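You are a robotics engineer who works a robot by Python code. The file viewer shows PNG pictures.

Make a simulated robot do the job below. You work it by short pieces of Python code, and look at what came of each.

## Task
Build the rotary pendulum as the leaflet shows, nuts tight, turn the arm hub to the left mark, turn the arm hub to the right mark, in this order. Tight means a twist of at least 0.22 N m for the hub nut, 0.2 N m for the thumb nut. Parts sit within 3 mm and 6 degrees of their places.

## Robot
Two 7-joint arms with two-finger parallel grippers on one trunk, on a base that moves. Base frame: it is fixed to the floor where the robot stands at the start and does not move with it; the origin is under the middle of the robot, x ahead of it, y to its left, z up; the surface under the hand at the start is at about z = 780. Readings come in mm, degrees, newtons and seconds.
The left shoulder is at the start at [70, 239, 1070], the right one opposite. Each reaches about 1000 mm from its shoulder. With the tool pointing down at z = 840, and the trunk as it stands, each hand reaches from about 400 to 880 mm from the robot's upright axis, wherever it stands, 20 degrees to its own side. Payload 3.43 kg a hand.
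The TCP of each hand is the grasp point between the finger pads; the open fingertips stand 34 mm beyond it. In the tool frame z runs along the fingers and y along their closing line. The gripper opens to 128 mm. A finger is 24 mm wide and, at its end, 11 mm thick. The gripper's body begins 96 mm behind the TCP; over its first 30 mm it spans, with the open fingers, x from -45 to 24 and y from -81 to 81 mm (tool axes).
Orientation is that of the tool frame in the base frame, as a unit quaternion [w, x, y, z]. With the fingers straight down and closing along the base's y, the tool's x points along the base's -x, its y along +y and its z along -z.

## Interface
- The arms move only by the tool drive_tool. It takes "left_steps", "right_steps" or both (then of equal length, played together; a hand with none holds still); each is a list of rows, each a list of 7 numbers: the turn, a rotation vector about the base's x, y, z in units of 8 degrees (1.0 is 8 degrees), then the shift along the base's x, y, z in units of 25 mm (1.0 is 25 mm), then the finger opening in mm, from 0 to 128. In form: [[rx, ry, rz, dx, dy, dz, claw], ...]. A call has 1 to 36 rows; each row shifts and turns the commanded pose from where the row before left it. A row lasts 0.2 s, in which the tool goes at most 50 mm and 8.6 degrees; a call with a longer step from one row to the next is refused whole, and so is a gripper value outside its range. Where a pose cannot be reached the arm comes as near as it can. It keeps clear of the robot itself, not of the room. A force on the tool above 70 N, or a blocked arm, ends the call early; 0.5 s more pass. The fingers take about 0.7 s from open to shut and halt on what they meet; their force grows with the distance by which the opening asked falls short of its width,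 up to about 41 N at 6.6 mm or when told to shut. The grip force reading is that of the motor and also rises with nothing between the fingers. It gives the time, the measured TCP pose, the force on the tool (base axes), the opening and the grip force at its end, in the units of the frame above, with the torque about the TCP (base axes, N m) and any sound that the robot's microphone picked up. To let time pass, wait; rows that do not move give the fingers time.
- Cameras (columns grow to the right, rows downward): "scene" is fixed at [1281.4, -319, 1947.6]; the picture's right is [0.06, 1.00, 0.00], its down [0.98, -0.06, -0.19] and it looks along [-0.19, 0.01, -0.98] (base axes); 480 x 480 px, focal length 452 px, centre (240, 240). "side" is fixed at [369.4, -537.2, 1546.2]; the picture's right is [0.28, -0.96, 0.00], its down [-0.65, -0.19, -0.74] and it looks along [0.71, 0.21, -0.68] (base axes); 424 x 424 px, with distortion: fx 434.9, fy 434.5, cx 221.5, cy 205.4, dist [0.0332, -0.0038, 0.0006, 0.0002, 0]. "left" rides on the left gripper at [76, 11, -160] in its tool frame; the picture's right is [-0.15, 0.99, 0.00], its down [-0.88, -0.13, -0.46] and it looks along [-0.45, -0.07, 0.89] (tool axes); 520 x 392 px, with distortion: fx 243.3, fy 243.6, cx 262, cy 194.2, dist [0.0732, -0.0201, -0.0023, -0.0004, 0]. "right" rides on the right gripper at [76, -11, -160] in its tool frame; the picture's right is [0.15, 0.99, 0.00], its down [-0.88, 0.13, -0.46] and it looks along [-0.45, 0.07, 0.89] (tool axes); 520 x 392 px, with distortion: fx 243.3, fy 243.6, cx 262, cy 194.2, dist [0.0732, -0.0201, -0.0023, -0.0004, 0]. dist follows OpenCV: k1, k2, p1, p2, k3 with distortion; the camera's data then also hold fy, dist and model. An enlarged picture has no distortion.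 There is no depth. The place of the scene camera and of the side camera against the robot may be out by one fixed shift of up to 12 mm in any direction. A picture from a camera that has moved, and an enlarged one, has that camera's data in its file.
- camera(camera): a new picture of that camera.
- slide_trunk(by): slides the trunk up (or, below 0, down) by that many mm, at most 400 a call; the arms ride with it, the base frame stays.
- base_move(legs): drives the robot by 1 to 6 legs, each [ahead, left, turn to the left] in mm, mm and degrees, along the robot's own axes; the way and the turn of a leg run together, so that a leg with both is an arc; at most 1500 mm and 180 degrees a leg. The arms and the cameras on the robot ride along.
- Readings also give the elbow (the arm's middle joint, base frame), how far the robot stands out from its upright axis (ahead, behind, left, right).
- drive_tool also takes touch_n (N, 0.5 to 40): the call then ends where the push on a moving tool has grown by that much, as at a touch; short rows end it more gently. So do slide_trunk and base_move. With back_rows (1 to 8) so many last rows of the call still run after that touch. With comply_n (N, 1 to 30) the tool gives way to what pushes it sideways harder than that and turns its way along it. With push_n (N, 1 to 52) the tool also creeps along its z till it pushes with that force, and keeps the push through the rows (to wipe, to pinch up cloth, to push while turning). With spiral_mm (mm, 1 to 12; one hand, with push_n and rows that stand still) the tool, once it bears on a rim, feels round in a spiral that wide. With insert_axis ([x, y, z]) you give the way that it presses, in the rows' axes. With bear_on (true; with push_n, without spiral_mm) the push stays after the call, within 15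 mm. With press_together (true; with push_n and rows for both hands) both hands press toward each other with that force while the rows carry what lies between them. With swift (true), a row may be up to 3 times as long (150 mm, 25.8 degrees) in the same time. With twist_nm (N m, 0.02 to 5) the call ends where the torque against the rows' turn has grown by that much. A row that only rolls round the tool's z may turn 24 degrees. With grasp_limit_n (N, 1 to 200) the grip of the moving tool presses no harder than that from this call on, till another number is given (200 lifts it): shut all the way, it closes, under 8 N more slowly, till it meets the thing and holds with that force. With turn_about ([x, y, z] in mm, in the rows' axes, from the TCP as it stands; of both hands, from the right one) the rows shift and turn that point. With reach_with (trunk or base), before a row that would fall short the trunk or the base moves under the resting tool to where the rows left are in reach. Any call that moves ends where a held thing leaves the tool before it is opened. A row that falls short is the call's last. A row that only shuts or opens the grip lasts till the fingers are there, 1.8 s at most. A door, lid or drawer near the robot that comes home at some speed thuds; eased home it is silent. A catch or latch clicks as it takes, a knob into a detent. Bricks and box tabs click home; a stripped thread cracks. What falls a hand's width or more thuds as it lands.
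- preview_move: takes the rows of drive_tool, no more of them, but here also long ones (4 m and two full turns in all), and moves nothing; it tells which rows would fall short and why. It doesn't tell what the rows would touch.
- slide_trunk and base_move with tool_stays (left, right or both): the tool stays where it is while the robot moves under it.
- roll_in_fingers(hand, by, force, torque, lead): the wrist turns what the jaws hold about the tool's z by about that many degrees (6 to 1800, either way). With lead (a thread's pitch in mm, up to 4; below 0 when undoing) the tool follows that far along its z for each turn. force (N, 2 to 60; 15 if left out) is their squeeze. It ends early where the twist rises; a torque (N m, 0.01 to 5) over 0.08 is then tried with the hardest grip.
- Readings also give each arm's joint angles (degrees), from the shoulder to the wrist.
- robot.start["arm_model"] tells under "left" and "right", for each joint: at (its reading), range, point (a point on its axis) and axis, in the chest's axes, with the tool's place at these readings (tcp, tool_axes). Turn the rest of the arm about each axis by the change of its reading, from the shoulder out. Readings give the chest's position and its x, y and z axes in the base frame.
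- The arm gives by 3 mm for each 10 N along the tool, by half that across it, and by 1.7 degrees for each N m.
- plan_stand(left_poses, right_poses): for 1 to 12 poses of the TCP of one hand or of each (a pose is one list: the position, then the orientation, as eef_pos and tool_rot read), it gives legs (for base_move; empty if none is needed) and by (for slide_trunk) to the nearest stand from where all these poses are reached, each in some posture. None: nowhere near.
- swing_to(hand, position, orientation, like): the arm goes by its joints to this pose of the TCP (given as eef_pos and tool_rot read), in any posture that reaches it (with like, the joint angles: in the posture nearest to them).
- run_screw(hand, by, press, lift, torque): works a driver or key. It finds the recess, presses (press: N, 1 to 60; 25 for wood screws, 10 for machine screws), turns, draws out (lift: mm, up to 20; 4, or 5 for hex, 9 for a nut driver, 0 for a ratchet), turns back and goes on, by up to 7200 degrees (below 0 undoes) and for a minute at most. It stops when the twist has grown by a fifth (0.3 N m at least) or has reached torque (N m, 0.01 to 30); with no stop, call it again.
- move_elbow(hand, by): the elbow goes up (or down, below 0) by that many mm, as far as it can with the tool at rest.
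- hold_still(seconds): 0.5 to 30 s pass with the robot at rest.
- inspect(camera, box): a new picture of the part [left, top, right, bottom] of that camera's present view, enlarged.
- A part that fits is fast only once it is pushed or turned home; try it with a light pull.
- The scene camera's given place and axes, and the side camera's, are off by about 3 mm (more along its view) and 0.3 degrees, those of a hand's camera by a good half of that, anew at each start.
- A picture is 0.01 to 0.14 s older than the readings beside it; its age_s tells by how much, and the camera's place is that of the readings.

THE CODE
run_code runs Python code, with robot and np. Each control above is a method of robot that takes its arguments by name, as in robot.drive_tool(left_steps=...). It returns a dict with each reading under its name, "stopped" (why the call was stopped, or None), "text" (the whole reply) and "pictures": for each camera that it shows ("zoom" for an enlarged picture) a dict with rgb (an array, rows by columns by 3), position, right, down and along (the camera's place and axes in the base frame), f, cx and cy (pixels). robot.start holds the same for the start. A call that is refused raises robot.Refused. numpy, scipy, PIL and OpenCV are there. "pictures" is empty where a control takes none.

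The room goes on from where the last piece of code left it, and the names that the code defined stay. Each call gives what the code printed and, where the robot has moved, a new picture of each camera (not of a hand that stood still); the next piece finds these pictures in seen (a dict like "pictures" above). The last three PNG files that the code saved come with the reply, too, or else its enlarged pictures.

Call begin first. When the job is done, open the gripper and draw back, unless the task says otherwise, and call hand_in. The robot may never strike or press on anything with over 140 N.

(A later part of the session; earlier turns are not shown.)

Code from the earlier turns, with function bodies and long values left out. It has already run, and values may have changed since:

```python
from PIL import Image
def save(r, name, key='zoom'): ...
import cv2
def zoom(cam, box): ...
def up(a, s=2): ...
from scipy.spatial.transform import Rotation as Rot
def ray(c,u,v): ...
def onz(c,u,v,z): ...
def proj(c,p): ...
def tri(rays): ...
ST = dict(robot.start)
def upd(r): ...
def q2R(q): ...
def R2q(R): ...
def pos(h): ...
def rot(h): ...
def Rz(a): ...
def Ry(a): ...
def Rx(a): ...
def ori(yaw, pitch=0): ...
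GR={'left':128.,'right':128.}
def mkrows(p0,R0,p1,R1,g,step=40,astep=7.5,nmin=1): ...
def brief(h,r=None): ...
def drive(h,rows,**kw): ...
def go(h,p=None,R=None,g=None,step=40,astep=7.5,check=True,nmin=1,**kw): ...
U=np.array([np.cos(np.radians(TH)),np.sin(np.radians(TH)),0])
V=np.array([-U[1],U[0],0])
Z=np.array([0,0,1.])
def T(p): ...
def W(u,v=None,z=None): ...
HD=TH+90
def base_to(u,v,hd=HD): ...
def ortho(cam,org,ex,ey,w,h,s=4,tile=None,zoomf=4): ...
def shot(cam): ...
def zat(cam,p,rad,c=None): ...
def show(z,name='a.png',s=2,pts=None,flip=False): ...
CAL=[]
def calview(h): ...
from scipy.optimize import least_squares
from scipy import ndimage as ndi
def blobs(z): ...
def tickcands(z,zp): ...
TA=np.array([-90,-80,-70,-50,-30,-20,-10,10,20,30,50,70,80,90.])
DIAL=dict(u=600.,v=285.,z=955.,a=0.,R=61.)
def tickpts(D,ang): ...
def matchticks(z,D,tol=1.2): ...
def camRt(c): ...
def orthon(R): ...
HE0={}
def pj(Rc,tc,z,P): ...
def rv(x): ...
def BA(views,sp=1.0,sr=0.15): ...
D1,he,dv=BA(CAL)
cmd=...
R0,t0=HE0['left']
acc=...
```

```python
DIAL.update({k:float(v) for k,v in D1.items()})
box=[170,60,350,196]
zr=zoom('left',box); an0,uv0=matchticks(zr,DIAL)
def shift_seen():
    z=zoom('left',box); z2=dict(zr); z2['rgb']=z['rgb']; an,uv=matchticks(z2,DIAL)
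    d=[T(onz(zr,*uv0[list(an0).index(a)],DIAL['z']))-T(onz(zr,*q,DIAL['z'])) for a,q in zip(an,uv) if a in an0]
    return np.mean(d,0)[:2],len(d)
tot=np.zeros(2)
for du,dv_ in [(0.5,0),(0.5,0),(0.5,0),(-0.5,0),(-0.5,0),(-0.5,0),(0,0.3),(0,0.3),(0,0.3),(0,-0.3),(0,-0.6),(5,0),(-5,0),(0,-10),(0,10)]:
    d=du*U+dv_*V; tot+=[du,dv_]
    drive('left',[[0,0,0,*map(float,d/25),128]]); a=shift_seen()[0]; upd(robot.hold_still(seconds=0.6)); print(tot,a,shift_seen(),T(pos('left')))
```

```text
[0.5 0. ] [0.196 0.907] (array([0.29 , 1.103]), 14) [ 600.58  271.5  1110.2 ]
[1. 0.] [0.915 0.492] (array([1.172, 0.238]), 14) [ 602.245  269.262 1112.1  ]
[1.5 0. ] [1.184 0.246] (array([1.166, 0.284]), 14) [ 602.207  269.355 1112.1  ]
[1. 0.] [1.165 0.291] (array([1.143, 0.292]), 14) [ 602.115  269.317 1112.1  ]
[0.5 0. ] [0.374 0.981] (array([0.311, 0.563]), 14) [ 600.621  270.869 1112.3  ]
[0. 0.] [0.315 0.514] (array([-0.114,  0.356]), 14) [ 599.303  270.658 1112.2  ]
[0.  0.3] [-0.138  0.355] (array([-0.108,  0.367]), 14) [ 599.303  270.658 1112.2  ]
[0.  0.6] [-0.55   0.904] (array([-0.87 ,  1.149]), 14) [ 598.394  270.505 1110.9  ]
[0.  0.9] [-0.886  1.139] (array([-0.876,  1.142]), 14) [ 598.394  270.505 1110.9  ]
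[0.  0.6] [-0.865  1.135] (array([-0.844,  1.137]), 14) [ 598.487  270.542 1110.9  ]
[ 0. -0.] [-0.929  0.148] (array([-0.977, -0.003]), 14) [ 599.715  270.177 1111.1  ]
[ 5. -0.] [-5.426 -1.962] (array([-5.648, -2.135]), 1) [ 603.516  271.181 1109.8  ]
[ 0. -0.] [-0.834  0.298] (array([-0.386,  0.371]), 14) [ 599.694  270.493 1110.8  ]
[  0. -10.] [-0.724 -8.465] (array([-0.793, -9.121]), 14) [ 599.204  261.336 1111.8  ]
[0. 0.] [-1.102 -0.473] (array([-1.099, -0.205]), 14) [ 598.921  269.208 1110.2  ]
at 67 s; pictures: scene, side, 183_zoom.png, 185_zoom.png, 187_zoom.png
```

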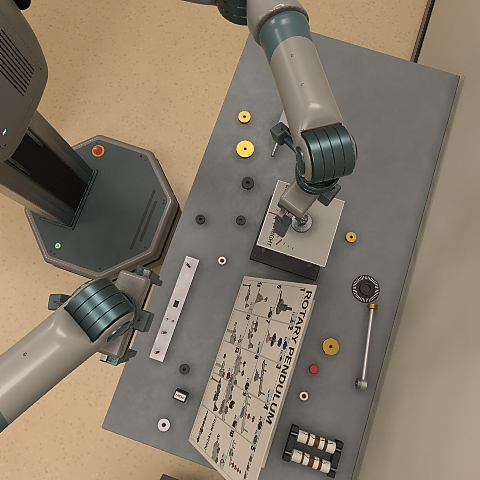

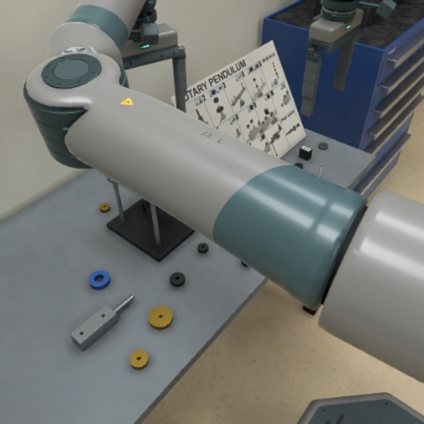

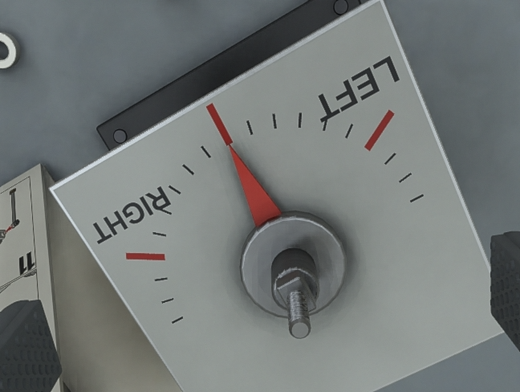

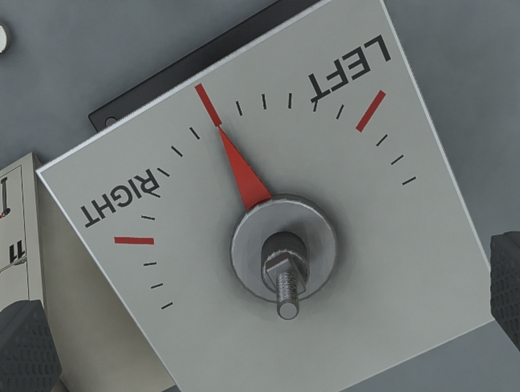

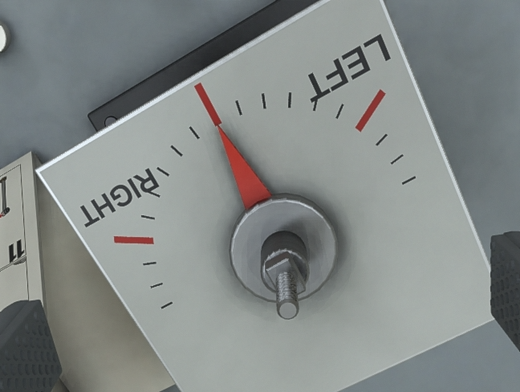

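```python
CMD={h:[pos(h),rot(h)] for h in('left','right')}
def drive(h,rows,**kw):
    r=robot.drive_tool(**{h+'_steps':rows},**kw); upd(r); GR[h]=rows[-1][6]
    p,R=CMD[h]
    for w in rows: p=p+np.array(w[3:6])*25; R=rv(np.array(w[:3])*8)@R
    if r['stopped'] or any(k in kw for k in('push_n','comply_n','turn_about')):
        if r['stopped']: print('STOPPED:',r['stopped'])
        p,R=pos(h),rot(h)
    else:
        e=pos(h)-p; er=Rot.from_matrix(rot(h)@R.T).as_rotvec()
        if np.linalg.norm(e)>4.5 or np.degrees(np.linalg.norm(er))>1.2: print('off command',e,np.degrees(er))
        a=0.25
        p=p+a*e; R=rv(np.degrees(er)*a)@R
    CMD[h]=[p,R]
    return r
def resync(*hs):
    for h in hs or('left','right'): CMD[h]=[pos(h),rot(h)]
def go(h,p=None,R=None,g=None,step=40,astep=7.5,check=True,nmin=1,settle=0,**kw):
    p0,R0=CMD[h]
    p=p0 if p is None else np.array(p,float); R=R0 if R is None else R; g=GR[h] if g is None else g
    rows=mkrows(p0,R0,p,R,g,step,astep,nmin)
    if check:
        t=robot.preview_move(**{h+'_steps':rows if len(rows)<=36 else mkrows(p0,R0,p,R,g,1e9,1e9,36)})['text']
        if 'every row is in reach' not in t: raise RuntimeError('preview: '+t)
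    rows=rows+[[0,0,0,0,0,0,float(g)]]*settle
    for i in range(0,len(rows),36):
        r=drive(h,rows[i:i+36],**kw)
        if r['stopped']: break
    return r
def grip(h,g,**kw):
    return drive(h,[[0,0,0,0,0,0,float(g)]],**kw)
def brief(h):
    R=rot(h); F=np.array(ST[h+'_wrist_force']); Tq=np.array(ST[h+'_torque']); B=np.stack([U,V,Z])
    print(h,'t=%.0f'%ST['time'],'T',T(pos(h)).round(1),'cmd',T(CMD[h][0]).round(1),'z',(B@R[:,2]),'yaw %.1f'%(np.degrees(np.arctan2(-R[0,1],R[1,1]))-HD),'F',(B@F).round(1),'Tq',(B@Tq).round(2),'w',ST[h+'_gripper_width'],'gf',ST[h+'_finger_force'],'j',ST[h+'_joint angles'])
def toolcam(h,z):
    """the picture's data in the tool frame (nominal mount)"""
    Rc,tc=HEN[h]; c=dict(z); c['position']=tc; c['right'],c['down'],c['along']=Rc.T; return c
HEN={'left':(HE0['left'][0],np.array([76.,11,-160]))}
Mi=np.diag([1,-1,1.]); HEN['right']=(Mi@HE0['left'][0]@np.diag([-1,1,1.]),np.array([76.,-11,-160]))
print(HEN['right'][0], rot('right').T@camRt(shot('right'))[0])
go('left',W(400,-100,1100),ori(HD)); go('right',W(850,-100,1100),ori(HD))
FING={}
for h in('left','right'):
    ims=[]
    for g in(128,70,20):
        grip(h,g); upd(robot.hold_still(seconds=0.5)); c=toolcam(h,shot(h)); w=ST[h+'_gripper_width']
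        for sgn in(-1,1):
            z=toolcam(h,zat(h,[0,sgn*w/2,28],22,c)); FING[h,g,sgn]=(w,z)
            im=z['rgb'].copy()
            for P in [[12,sgn*w/2,34],[-12,sgn*w/2,34]]:
                q=proj(z,P); cv2.circle(im,(int(q[0]),int(q[1])),2,(255,0,0),-1)
            ims.append(im)
    Image.fromarray(np.vstack([np.hstack(ims[0::2]),np.hstack(ims[1::2])])).save('a.png' if h=='left' else 'b.png')
```

```text
[[ 0.146 -0.881 -0.451]
 [ 0.989  0.13   0.066]
 [ 0.    -0.455  0.89 ]] [[ 0.148 -0.88  -0.451]
 [ 0.989  0.132  0.068]
 [-0.    -0.456  0.89 ]]
Traceback (most recent call last):
  File "code19", line 41, in <module>
    go('left',W(400,-100,1100),ori(HD)); go('right',W(850,-100,1100),ori(HD))
    ~~^^^^^^^^^^^^^^^^^^^^^^^^^^^^^^^^^
  File "code19", line 24, in go
    if 'every row is in reach' not in t: raise RuntimeError('preview: '+t)
                                         ^^^^^^^^^^^^^^^^^^^^^^^^^^^^^^^^^
RuntimeError: preview: left hand would fall short: row 11 (row 11: joint 4 at its end (1 is at the shoulder); short by 33.0 mm and 2.0 degrees; the last pose is in reach with the trunk moved by -100.0 mm; with reach_with the robot looks for a place from which the rows are in reach)
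at 67 s; pictures: scene, side
```

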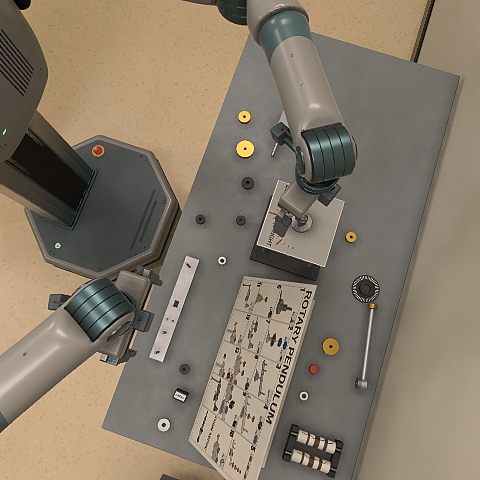

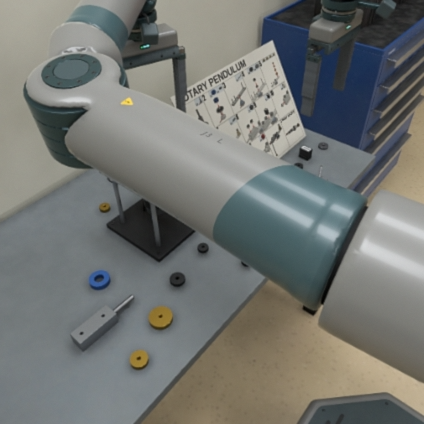

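```python
go('left',W(350,100,1100),ori(HD)); go('right',W(850,0,1100),ori(HD))
FING={}
for h in('left','right'):
    ims=[]
    for g in(128,70,20):
        grip(h,g); upd(robot.hold_still(seconds=0.5)); c=toolcam(h,shot(h)); w=ST[h+'_gripper_width']; print(h,w)
        for sgn in(-1,1):
            z=toolcam(h,zat(h,[0,sgn*w/2,28],22,c)); FING[h,g,sgn]=(w,z)
            im=z['rgb'].copy()
            for P in [[12,sgn*w/2,34],[-12,sgn*w/2,34]]:
                q=proj(z,P); cv2.circle(im,(int(q[0]),int(q[1])),2,(255,0,0),-1)
            ims.append(im)
    Image.fromarray(np.vstack([np.hstack(ims[0::2]),np.hstack(ims[1::2])])).save('a.png' if h=='left' else 'b.png')
```

```text
left 128.1
left 69.9
left 20.2
right 127.8
right 69.5
right 20.4
at 79 s; pictures: scene, right, left, side, a.png, b.png
```

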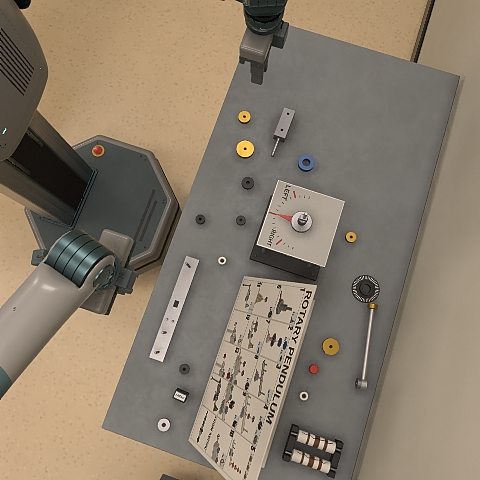

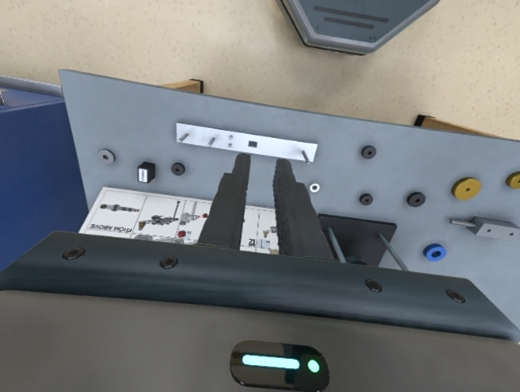

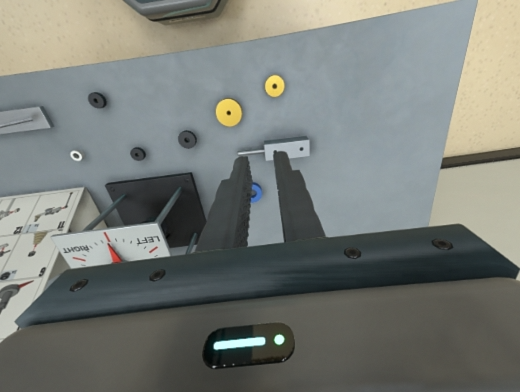

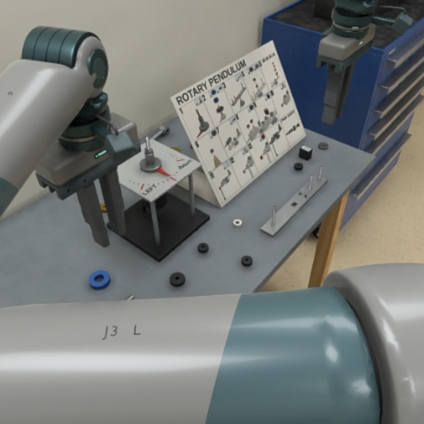

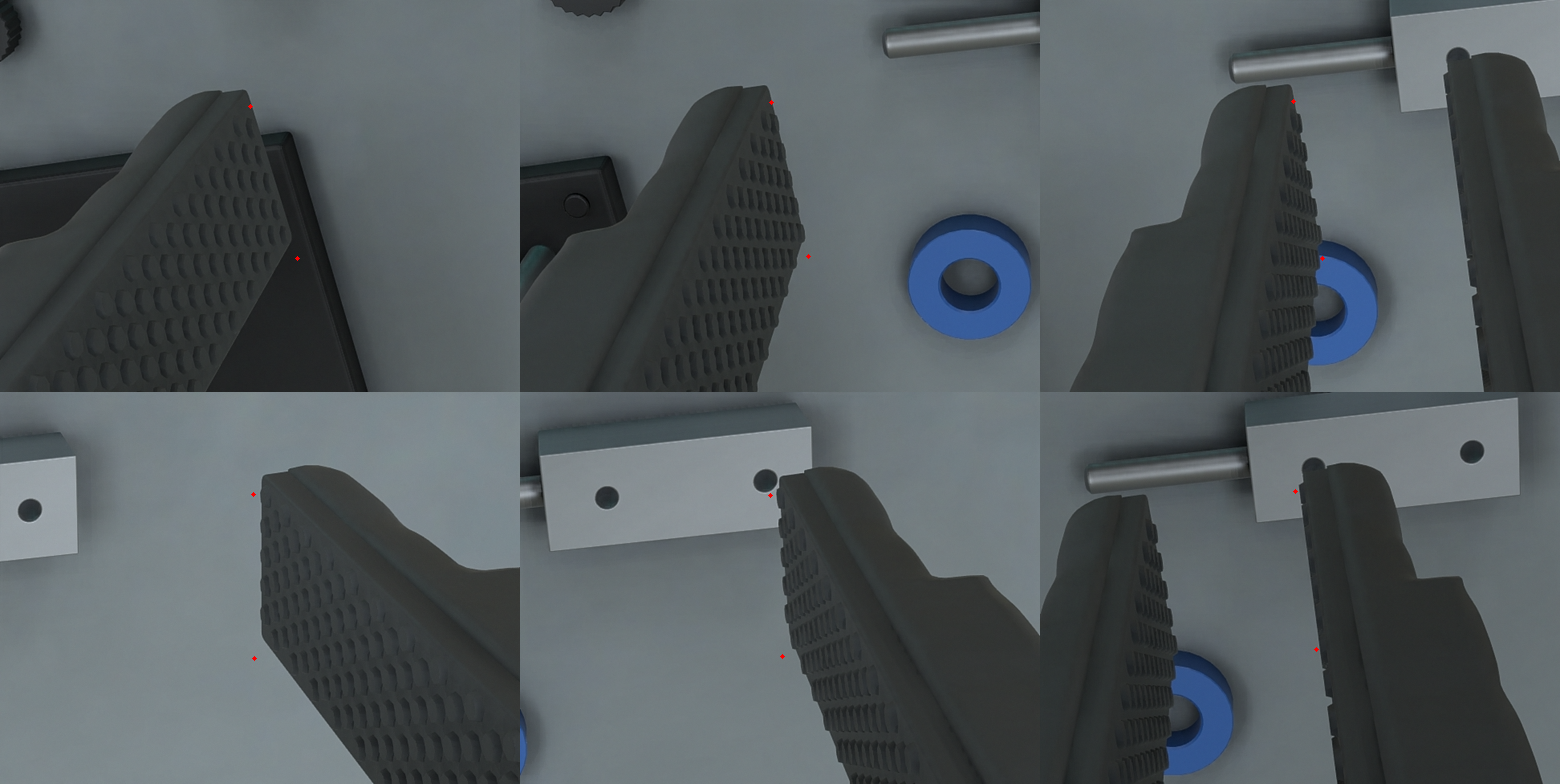

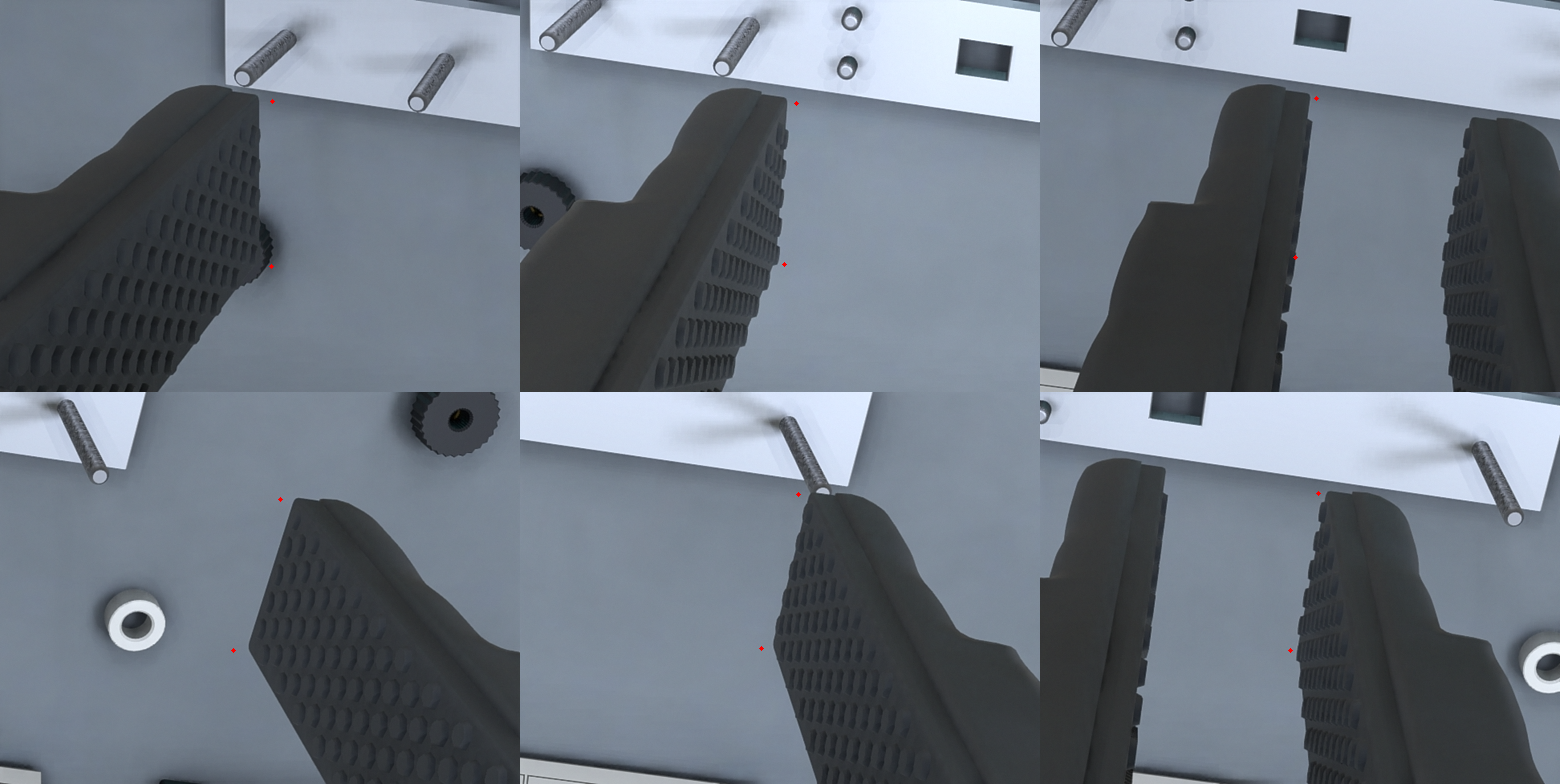

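```python
FC={'left':{(128,-1):[(246,91),(291,242)],(70,-1):[(247,87),(283,240)],(20,-1):[(249,86)],(128,1):[(263,84),(263,245)],(70,1):[(260,85),(271,245)],(20,1):[(264,84)]},
'right':{(128,-1):[(258,96)],(70,-1):[(266,98),(255,259)],(20,-1):[(269,94)],(128,1):[(296,107),(249,255)],(70,1):[(291,101),(254,253)],(20,1):[(288,100)]}}
def fingres(h,k,gap,hw):
    R0,t0=HEN[h]; out=[]
    for (g,s),uvs in FC[h].items():
        w,z=FING[h,g,s]
        for uv,x in zip(uvs,(hw,-hw)):
            out.append(pj(rv(k[3:])@R0,t0+k[:3],z,np.array([[x,s*(w/2+gap),34]]))[0]-uv)
    return np.concatenate(out)
s=least_squares(lambda x:np.r_[fingres('left',np.r_[x[:3],0,0,0],*x[6:]),fingres('right',np.r_[x[3:6],0,0,0],*x[6:])],[0,0,0,0,0,0,1,12]); print(s.x,s.fun.round(1))
grip('left',128); grip('right',128)
for v in CAL: pass
for (u,v,zz,yaw,pit) in [(600,200,1130,0,0),(600,270,1115,0,0),(600,270,1160,0,0),(620,280,1120,45,0),(620,290,1125,80,0),(600,270,1115,-35,0),(600,250,1115,0,0),(600,220,1100,0,20),(620,215,1100,20,25),(640,240,1110,50,20),(600,270,1115,20,0)]:
    try:
        go('right',W(u,v,zz),ori(HD+yaw,pit),settle=2); z=zat('right',W(600,268,955),75)
        an,uv=matchticks(z,DIAL); CAL.append(dict(h='right',z=z,p=pos('right'),R=rot('right'),ang=an,uv=uv,cmd=CMD['right'][0].copy())); print(len(an),T(pos('right'))-[u,v,zz],ST['right_joint angles'])
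    except RuntimeError as e: print(e)
```

```text
[-2.259 -0.589 -0.818 -1.889  0.1    3.32   0.921 11.704] [-0.5  1.1  0.5 -1.2 -0.5  0.5 -0.1 -1.3  0.3  0.3  0.   0.5  0.4  1.2 -0.2  1.1  0.1 -0.4 -0.  -2.  -0.   0.1  0.2  0.5 -0.3  0.   0.2  0.4 -0.2 -1.1 -0.3
  0.9  0.2 -0.5 -0.1  0.5  0.1 -0.7]
14 [-0.963  0.612 -1.2  ] [111.4, 11.7, -108.0, 83.0, -67.7, 80.0, -114.2]
14 [-1.383  0.487 -3.8  ] [106.7, 6.8, -108.5, 65.3, -68.1, 82.5, -126.4]
14 [-0.265 -0.138 -0.4  ] [109.7, 6.6, -106.6, 63.4, -66.4, 86.6, -127.0]
14 [-0.136  0.626  0.1  ] [100.9, 9.5, -96.6, 64.1, -78.6, 90.5, -171.4]
preview: right hand would fall short: row 1, 2, 3, 4, 5 (row 1: joint 7 at its end (1 is at the shoulder); short by 2.0 mm and 6.0 degrees; another posture of the arm reaches the last pose; with reach_with the robot looks for a place from which the rows are in reach)
14 [-0.729 -0.326  0.8  ] [102.8, 7.8, -101.1, 65.2, -74.8, 87.1, -89.3]
14 [-0.292 -0.008  0.3  ] [101.9, 9.9, -98.1, 71.4, -77.4, 87.9, -120.1]
14 [0.213 0.84  0.3  ] [105.6, 15.6, -103.6, 97.3, -96.3, 75.8, -97.3]
14 [ 0.076 -0.017  0.4  ] [104.7, 23.5, -103.2, 105.6, -102.0, 67.9, -114.1]
14 [ 1.117 -0.284  0.   ] [102.8, 26.7, -100.0, 94.6, -85.1, 65.8, -162.1]
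14 [ 0.268  0.942 -0.3  ] [103.7, 7.7, -103.0, 65.3, -73.1, 85.8, -144.9]
at 100 s; pictures: scene, right, left, side, 261_zoom.png, 265_zoom.png, 269_zoom.png
```

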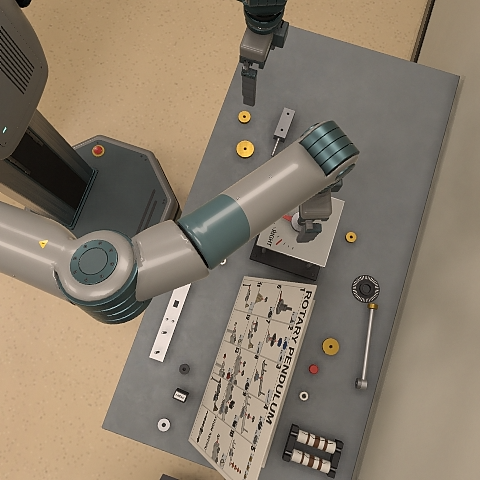

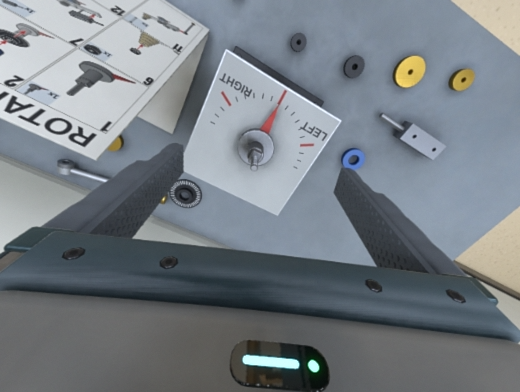

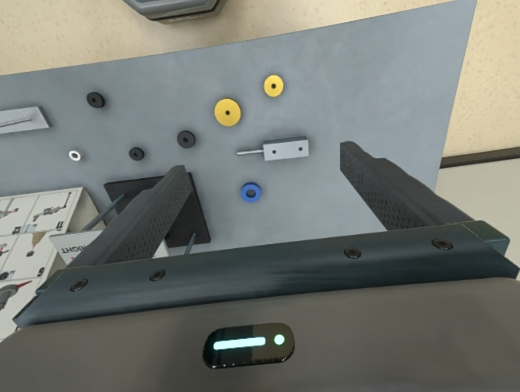

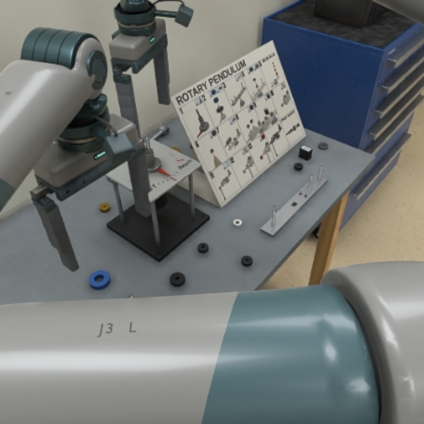

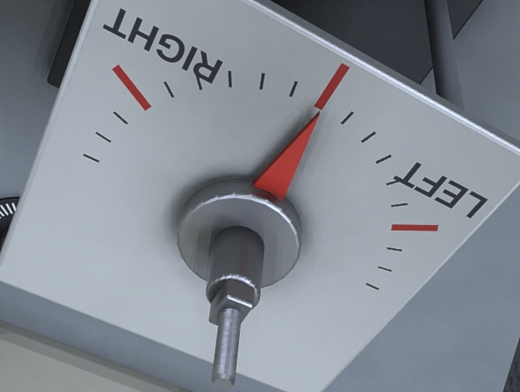

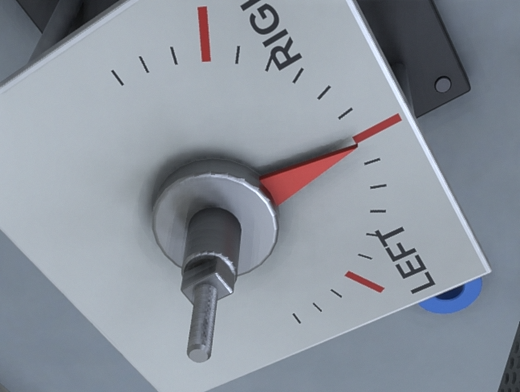

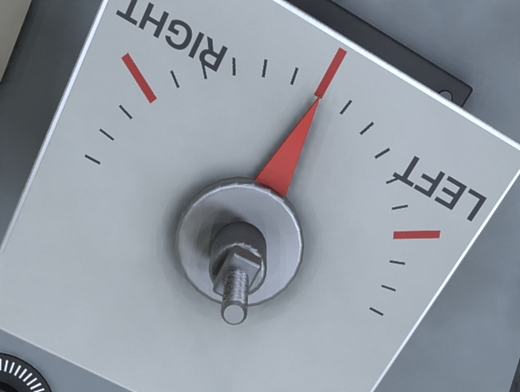

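```python
def fused(h,z,p,R):
    R0,t0=HEN[h]; Rc,tc=camRt(z); Rt=orthon(Rc@R0.T); pt=tc-Rt@t0
    return (pt+p)/2, orthon(Rt+R)
for v in CAL: v['pf'],v['Rf']=fused(v['h'],v['z'],v['p'],v['R'])
def BA2(views,sp=0.6,sr=0.08):
    hs=['left','right']
    def unpack(x):
        D=dict(zip('uvzaR',map(float,x[:5]))); he={h:x[5+6*i:11+6*i] for i,h in enumerate(hs)}; return D,he,x[17:19],x[19:].reshape(-1,6)
    def f(x):
        D,he,fg,dv=unpack(x); out=[]
        for v,e in zip(views,dv):
            R0,t0=HEN[v['h']]; k=he[v['h']]
            Rt=rv(e[3:])@v['Rf']; pt=v['pf']+e[:3]
            Rc=Rt@rv(k[3:])@R0; tc=pt+Rt@(t0+k[:3])
            out+= [((pj(Rc,tc,v['z'],tickpts(D,v['ang']))-v['uv'])/0.2).ravel(), e[:3]/sp, e[3:]/sr]
        for h in hs: out+=[he[h][:3]/2,he[h][3:]/0.2,fingres(h,he[h],*fg)/1.0]
        return np.concatenate(out)
    x0=np.r_[[DIAL[k] for k in 'uvzaR'],np.zeros(12),1,12,np.zeros(6*len(views))]
    s=least_squares(f,x0,loss='soft_l1',f_scale=2); D,he,fg,dv=unpack(s.x)
    sd=np.sqrt(np.diag(np.linalg.inv(s.jac.T@s.jac)))
    print('rms',np.sqrt(np.mean(s.fun**2)),D,he,fg,'sd',sd[:19]); return D,he,dv
D1,he,dv=BA2(CAL); DIAL.update(D1)
HE={h:(rv(he[h][3:])@HEN[h][0],HEN[h][1]+he[h][:3]) for h in he}
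def setcam(h,z,p,R):
    c=dict(z); Rc=R@HE[h][0]; c['position']=p+R@HE[h][1]; c['right'],c['down'],c['along']=Rc.T; c['p']=np.array(p,float); c['R']=R; c['h']=h; return c
for v,e in zip(CAL,dv): v['c']=setcam(v['h'],v['z'],v['pf']+e[:3],rv(e[3:])@v['Rf'])
print(dv.round(2))
def circ(c,r,n=Z,N=48):
    n=np.array(n,float)/np.linalg.norm(n); a=np.cross(n,[0.3,0.9,0.1]); a/=np.linalg.norm(a); b=np.cross(n,a); t=np.linspace(0,2*np.pi,N,endpoint=False)
    return np.array(c)+r*(np.cos(t)[:,None]*a+np.sin(t)[:,None]*b)
v=CAL[-2]['c']; show(v,'a.png',s=3,pts=[np.array([W(DIAL['u'],DIAL['v'],zz) for zz in range(955,1040,5)])])
for zz in range(955,1040,5): print(zz,(proj(v,W(DIAL['u'],DIAL['v'],zz))*3).round())
```

```text
rms 0.833309901360652 {'u': 600.6499088460085, 'v': 287.6785500886798, 'z': 954.926839441724, 'a': -0.2792188978182143, 'R': 61.52459652441306} {'left': array([-1.347, -0.354, -0.439,  0.058, -0.276,  0.02 ]), 'right': array([-2.188,  1.1  ,  2.757,  0.251,  0.136,  0.104])} [ 0.947 11.722] sd [0.16  0.238 0.532 0.048 0.121 0.206 0.187 0.318 0.042 0.047 0.047 0.221 0.192 0.335 0.045 0.052 0.048 0.071 0.045]
[[-0.21 -0.37  0.08 -0.03 -0.03  0.02]
 [ 0.25  0.5   0.39 -0.   -0.09  0.02]
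 [ 0.41  0.02 -0.58 -0.01 -0.06  0.01]
 [ 0.17  0.38 -0.39  0.07 -0.02 -0.06]
 [ 0.15  0.49  0.13  0.05  0.01  0.09]
 [ 0.06  0.01 -0.57 -0.06 -0.11 -0.02]
 [ 0.17  0.33  0.22 -0.   -0.05  0.03]
 [-0.17 -0.6   0.29 -0.03  0.01 -0.  ]
 [ 0.41  0.09 -0.23  0.06 -0.02  0.04]
 [ 0.78 -0.03  0.33  0.13 -0.    0.02]
 [-0.01  0.7  -0.03  0.04 -0.01 -0.03]
 [-1.09  0.19  0.61  0.05  0.02 -0.01]
 [ 0.49 -0.09  0.16 -0.01 -0.05 -0.01]
 [-0.31  0.17 -0.11  0.01 -0.01  0.01]
 [ 0.05 -0.73  0.42 -0.11 -0.04  0.03]
 [ 0.66  0.56 -0.07  0.05 -0.04 -0.03]
 [-0.85 -0.05 -0.15  0.    0.02 -0.04]
 [-0.95 -0.95 -0.34 -0.03  0.01 -0.04]
 [ 0.31 -0.18 -0.06  0.02 -0.03  0.  ]
 [-0.89 -0.58 -0.04 -0.05  0.02  0.05]
 [ 0.04 -0.04 -0.07 -0.02 -0.03 -0.04]]
955 [652. 636.]
960 [649. 658.]
965 [646. 681.]
970 [642. 704.]
975 [639. 728.]
980 [636. 752.]
985 [633. 777.]
990 [629. 802.]
995 [626. 828.]
1000 [622. 855.]
1005 [618. 882.]
1010 [615. 910.]
1015 [611. 938.]
1020 [607. 968.]
1025 [603. 997.]
1030 [ 599. 1028.]
1035 [ 595. 1060.]
at 100 s; pictures: a.png
```

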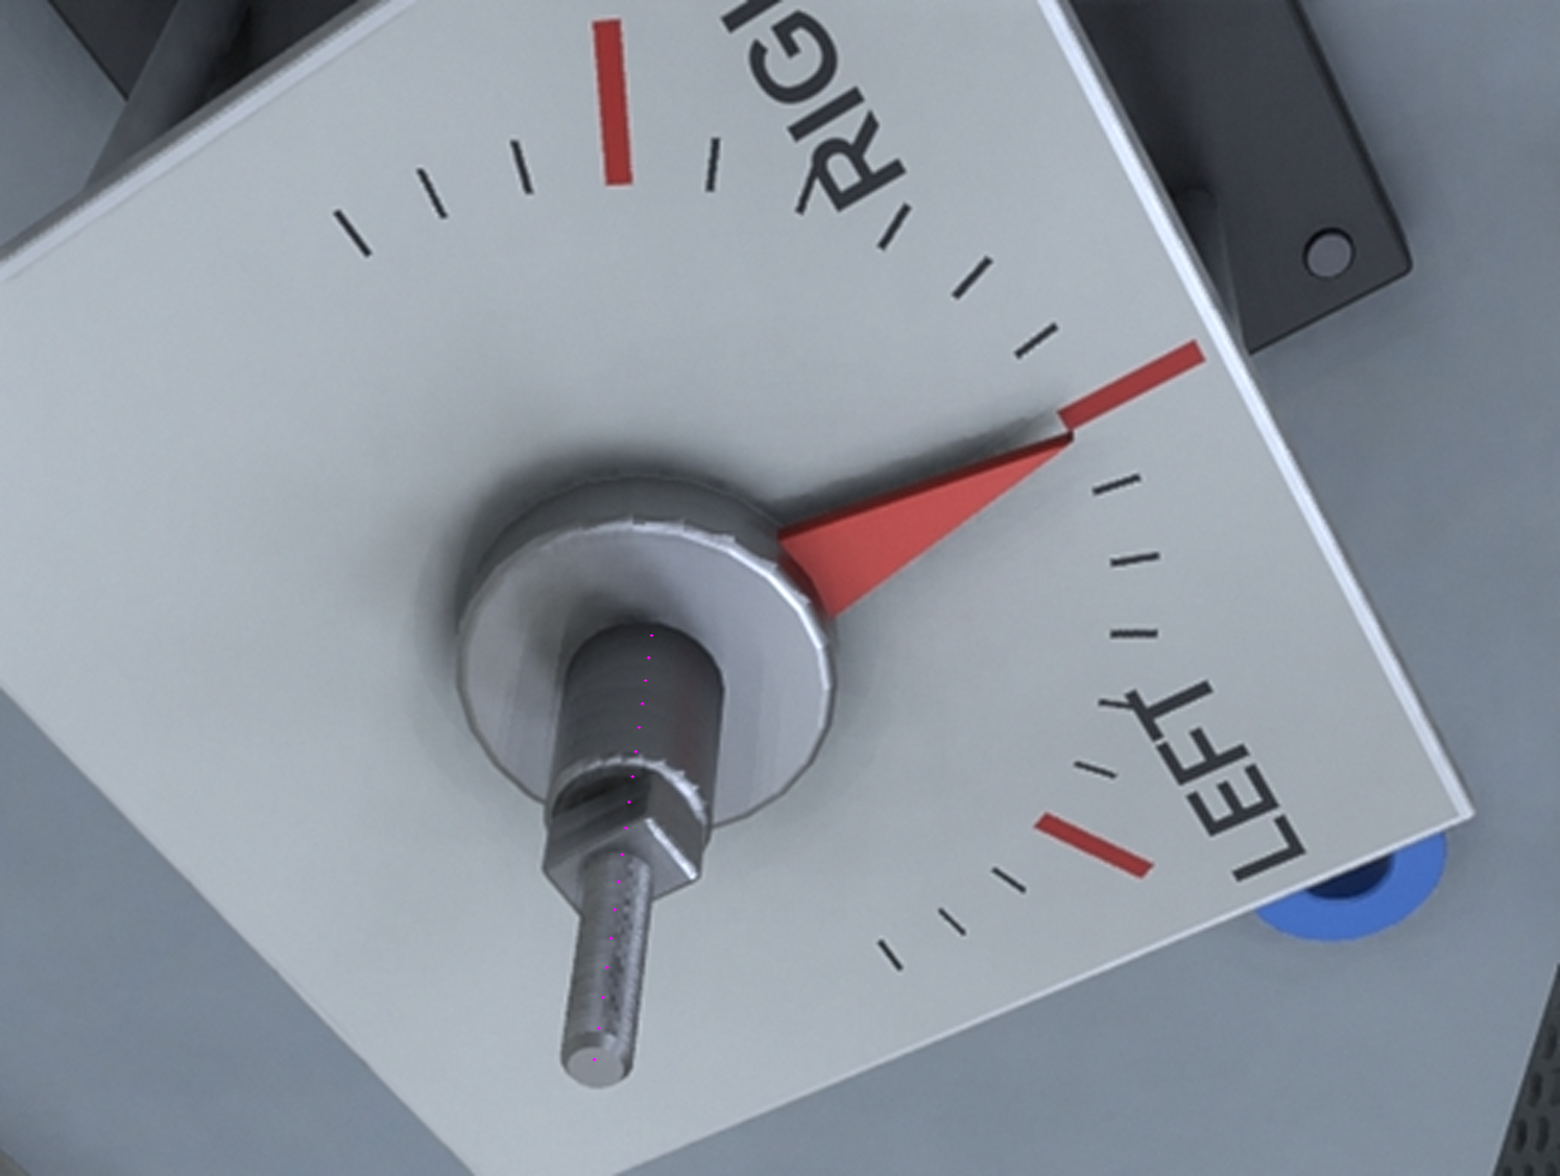

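```python
def est(h,z):
    p,R=fused(h,z,pos(h),rot(h)); return p,R
def cam(h):
    z=shot(h); return setcam(h,z,*est(h,z))
def look(h,p,rad):
    c=cam(h); z=zat(h,p,rad,c); return setcam(h,z,c['p'],c['R'])
def still(s=0.6): return upd(robot.hold_still(seconds=s))
def home(h):
    return go(h,W(330,60,1110) if h=='left' else W(900,40,1110),ori(HD))
home('right')
go('left',W(560,400,1120),ori(HD)); go('left',W(650,490,1120),ori(HD),settle=2); brief('left'); print(T(ST['left_elbow']))
VA=look('left',W(667,507,790),60); show(VA,'a.png',pts=[circ(W(667,507,785),36)])
show(look('left',W(800,545,790),110),'b.png')
```

```text
Traceback (most recent call last):
  File "code23", line 11, in <module>
    go('left',W(560,400,1120),ori(HD)); go('left',W(650,490,1120),ori(HD),settle=2); brief('left'); print(T(ST['left_elbow']))
    ~~^^^^^^^^^^^^^^^^^^^^^^^^^^^^^^^^
  File "code19", line 24, in go
    if 'every row is in reach' not in t: raise RuntimeError('preview: '+t)
                                         ^^^^^^^^^^^^^^^^^^^^^^^^^^^^^^^^^
RuntimeError: preview: left hand would fall short: row 10 (row 10: the arm is stretched; short by 34.0 mm and 0.0 degrees; no clear posture reaches the last pose from here; it does with the base 100.0 mm ahead and 0.0 to the left; it does with the tool turned by [28.0, -11.0, 0.0] degrees about the base axes; with reach_with the robot looks for a place from which the rows are in reach)
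at 102 s; pictures: scene, right, side
```

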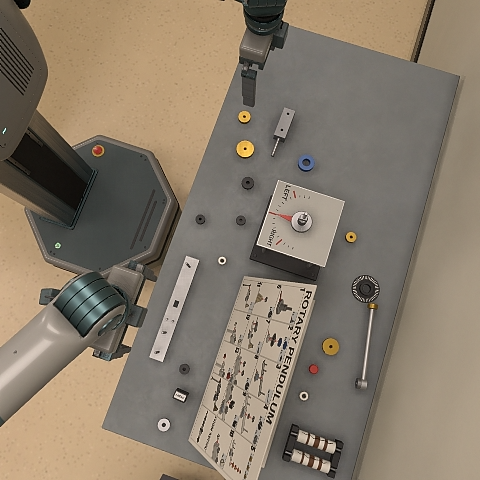

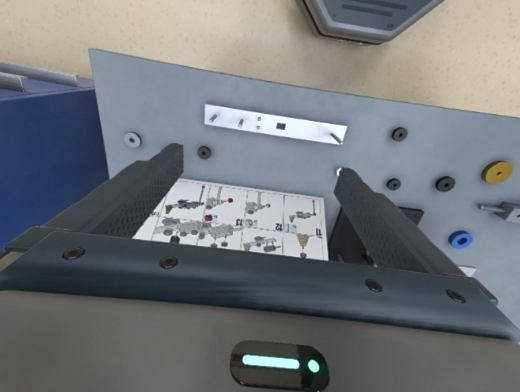

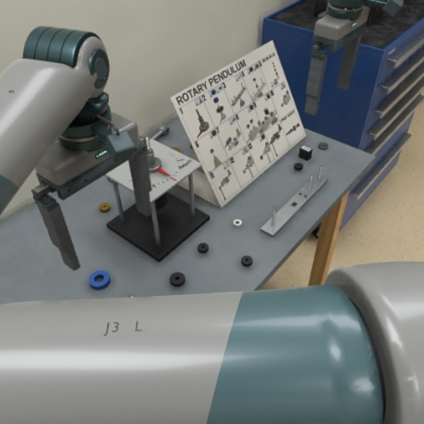

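```python
AM=robot.start['arm_model']
def FK(h,q,cp=None,cR=None):
    m=AM[h]; R=np.eye(3); t=np.zeros(3); pts=[]; axs=[]
    for i in range(7):
        a=np.array(m['axis'][i],float); a/=np.linalg.norm(a); p=np.array(m['point'][i],float)
        pts.append(R@p+t); axs.append(R@a)
        Ri=Rot.from_rotvec(a*np.radians(q[i]-m['at'][i])).as_matrix()
        t=R@(p-Ri@p)+t; R=R@Ri
    tcp=R@np.array(m['tcp'])+t; Rt=R@orthon(np.array(m['tool_axes']).T)
    cp=np.array(ST['chest position']) if cp is None else cp; cR=np.array(ST['chest axes']).T if cR is None else cR
    return cR@tcp+cp,cR@Rt,np.array(pts)@cR.T+cp,np.array(axs)@cR.T
for h in('left','right'):
    p,R,P,A=FK(h,ST[h+'_joint angles']); print(p-pos(h),np.degrees(Rot.from_matrix(R@rot(h).T).as_rotvec()),P[3]-ST[h+'_elbow']); print([np.linalg.norm(P[i]-P[j]).round(1) for i,j in((1,3),(3,5))],np.linalg.norm(P[5]-p))
print(FK('left',[0]*7,np.zeros(3),np.eye(3))[2])
z=zoom('side',[0,0,150,150]); show(z,'a.png')
z=zoom('scene',[230,260,400,480]); show(z,'b.png')
z=zoom('scene',[0,200,200,400]); show(z,'c.png')
```

```text
[-2.644 -3.119  2.162] [ 0.284 -0.203  0.061] [-0.972 -0.802  1.254]
[np.float64(429.6), np.float64(338.3)] 236.0102589711186
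[-2.582 -3.676  1.316] [ 0.272 -0.151  0.18 ] [ 0.693 -0.523 -0.127]
[np.float64(429.6), np.float64(338.2)] 236.01113783917867
[[  64.9    164.1      0.6  ]
 [  64.853  240.2      0.545]
 [  65.475  240.08  -128.004]
 [  99.447  239.851 -427.679]
 [  67.297  239.798 -535.61 ]
 [  68.349  239.6   -764.525]
 [  68.604  239.591 -819.527]]
at 102 s; pictures: a.png, b.png, c.png
```

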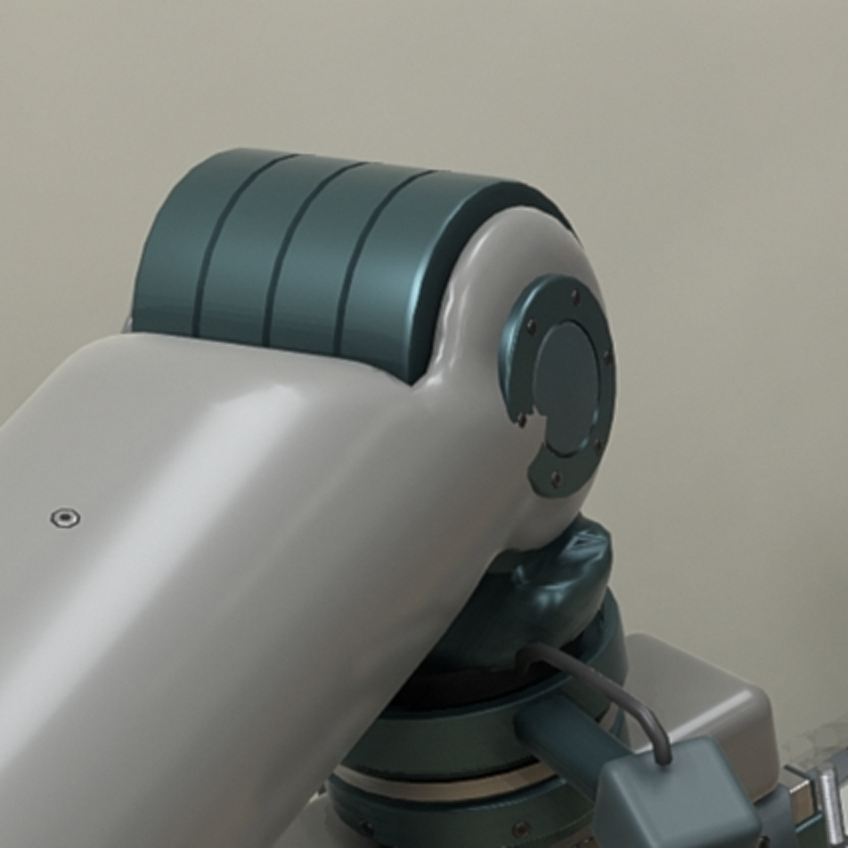

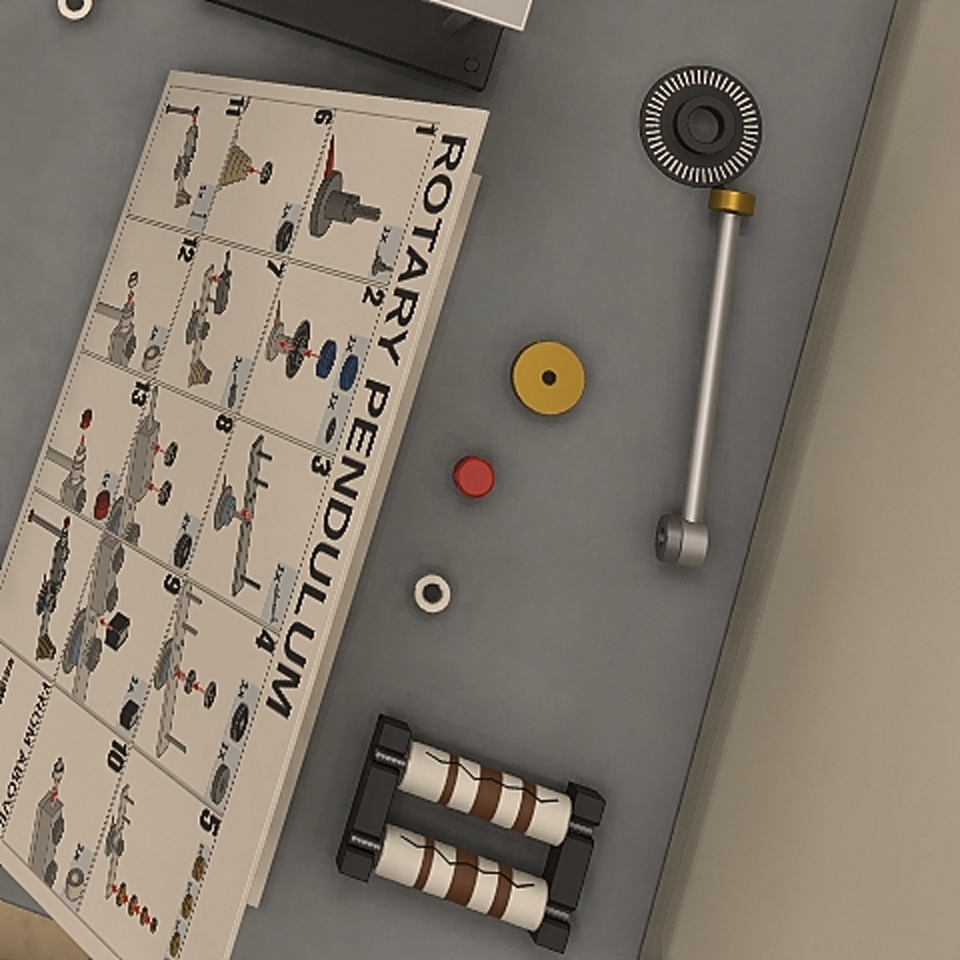

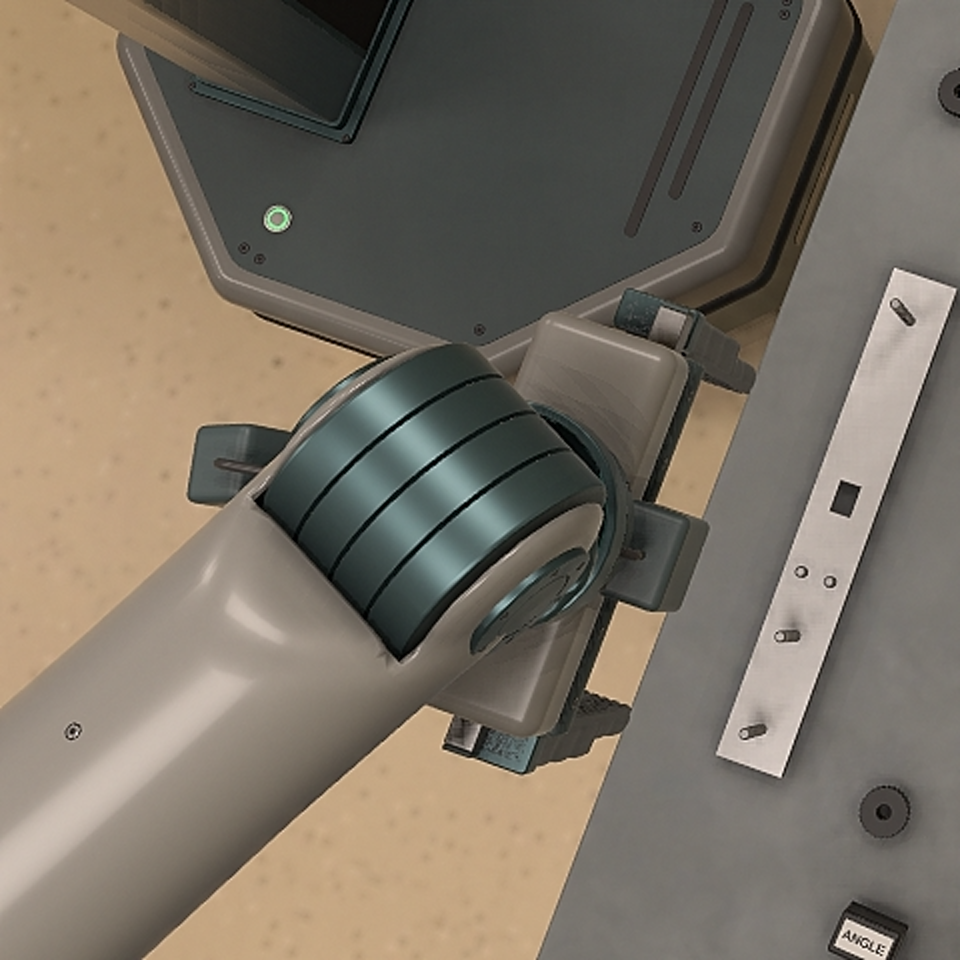

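```python
go('left',W(480,40,1230),ori(HD-90,55),settle=2); brief('left')
c=cam('left')
def gridshow(c,org,ex,ey,w,h,s,name,tile=None,g=20,lab=(0,0),sg=(1,1)):
    cm=c['h']; H,Wd=c['rgb'].shape[:2]
    cs=proj(c,[org+a*ex+b*ey for a in(0,w) for b in(0,h)]); l,t=np.maximum(cs.min(0)-3,0);rr,b=np.minimum(cs.max(0)+3,[Wd,H])
    z=setcam(cm,zoom(cm,[int(l),int(t),int(rr),int(b)]),c['p'],c['R'])
    X,Y=np.meshgrid(np.arange(int(w*s))/s,np.arange(int(h*s))/s);P=org+X[...,None]*ex+Y[...,None]*ey
    uv=proj(z,P.reshape(-1,3)).reshape(*X.shape,2).astype(np.float32)-0.5
    im=cv2.remap(z['rgb'],uv[...,0],uv[...,1],cv2.INTER_CUBIC); ov=im.copy()
    for x in np.arange(0,w,g): cv2.line(ov,(int(x*s),0),(int(x*s),int(h*s)),(255,255,0),1); cv2.putText(im,'%g'%(lab[0]+sg[0]*x),(int(x*s)+2,12),0,0.4,(255,0,0),1)
    for y in np.arange(0,h,g): cv2.line(ov,(0,int(y*s)),(int(w*s),int(y*s)),(255,255,0),1); cv2.putText(im,'%g'%(lab[1]+sg[1]*y),(2,int(y*s)-2),0,0.4,(255,0,0),1)
    im=cv2.addWeighted(im,0.8,ov,0.2,0); Image.fromarray(im).save(name); return z
Rr=rot('right'); pr=pos('right')
_=gridshow(c,pr+Rr@[-160,0,-320],Rr[:,0],Rr[:,2],320,380,2.6,'a.png',lab=(-160,-320))
```

```text
left t=106 T [ 479.9   40.  1229.5] cmd [ 480.    40.  1229.9] z [ 0.82  -0.002 -0.572] yaw -90.3 F [-0.8 -0.2  0.8] Tq [-0.02 -0.02 -0.01] w 127.7 gf 0.1 j [75.9, 55.9, -54.7, 124.7, 117.2, -62.1, -23.1]
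at 106 s; pictures: scene, left, side, a.png
```

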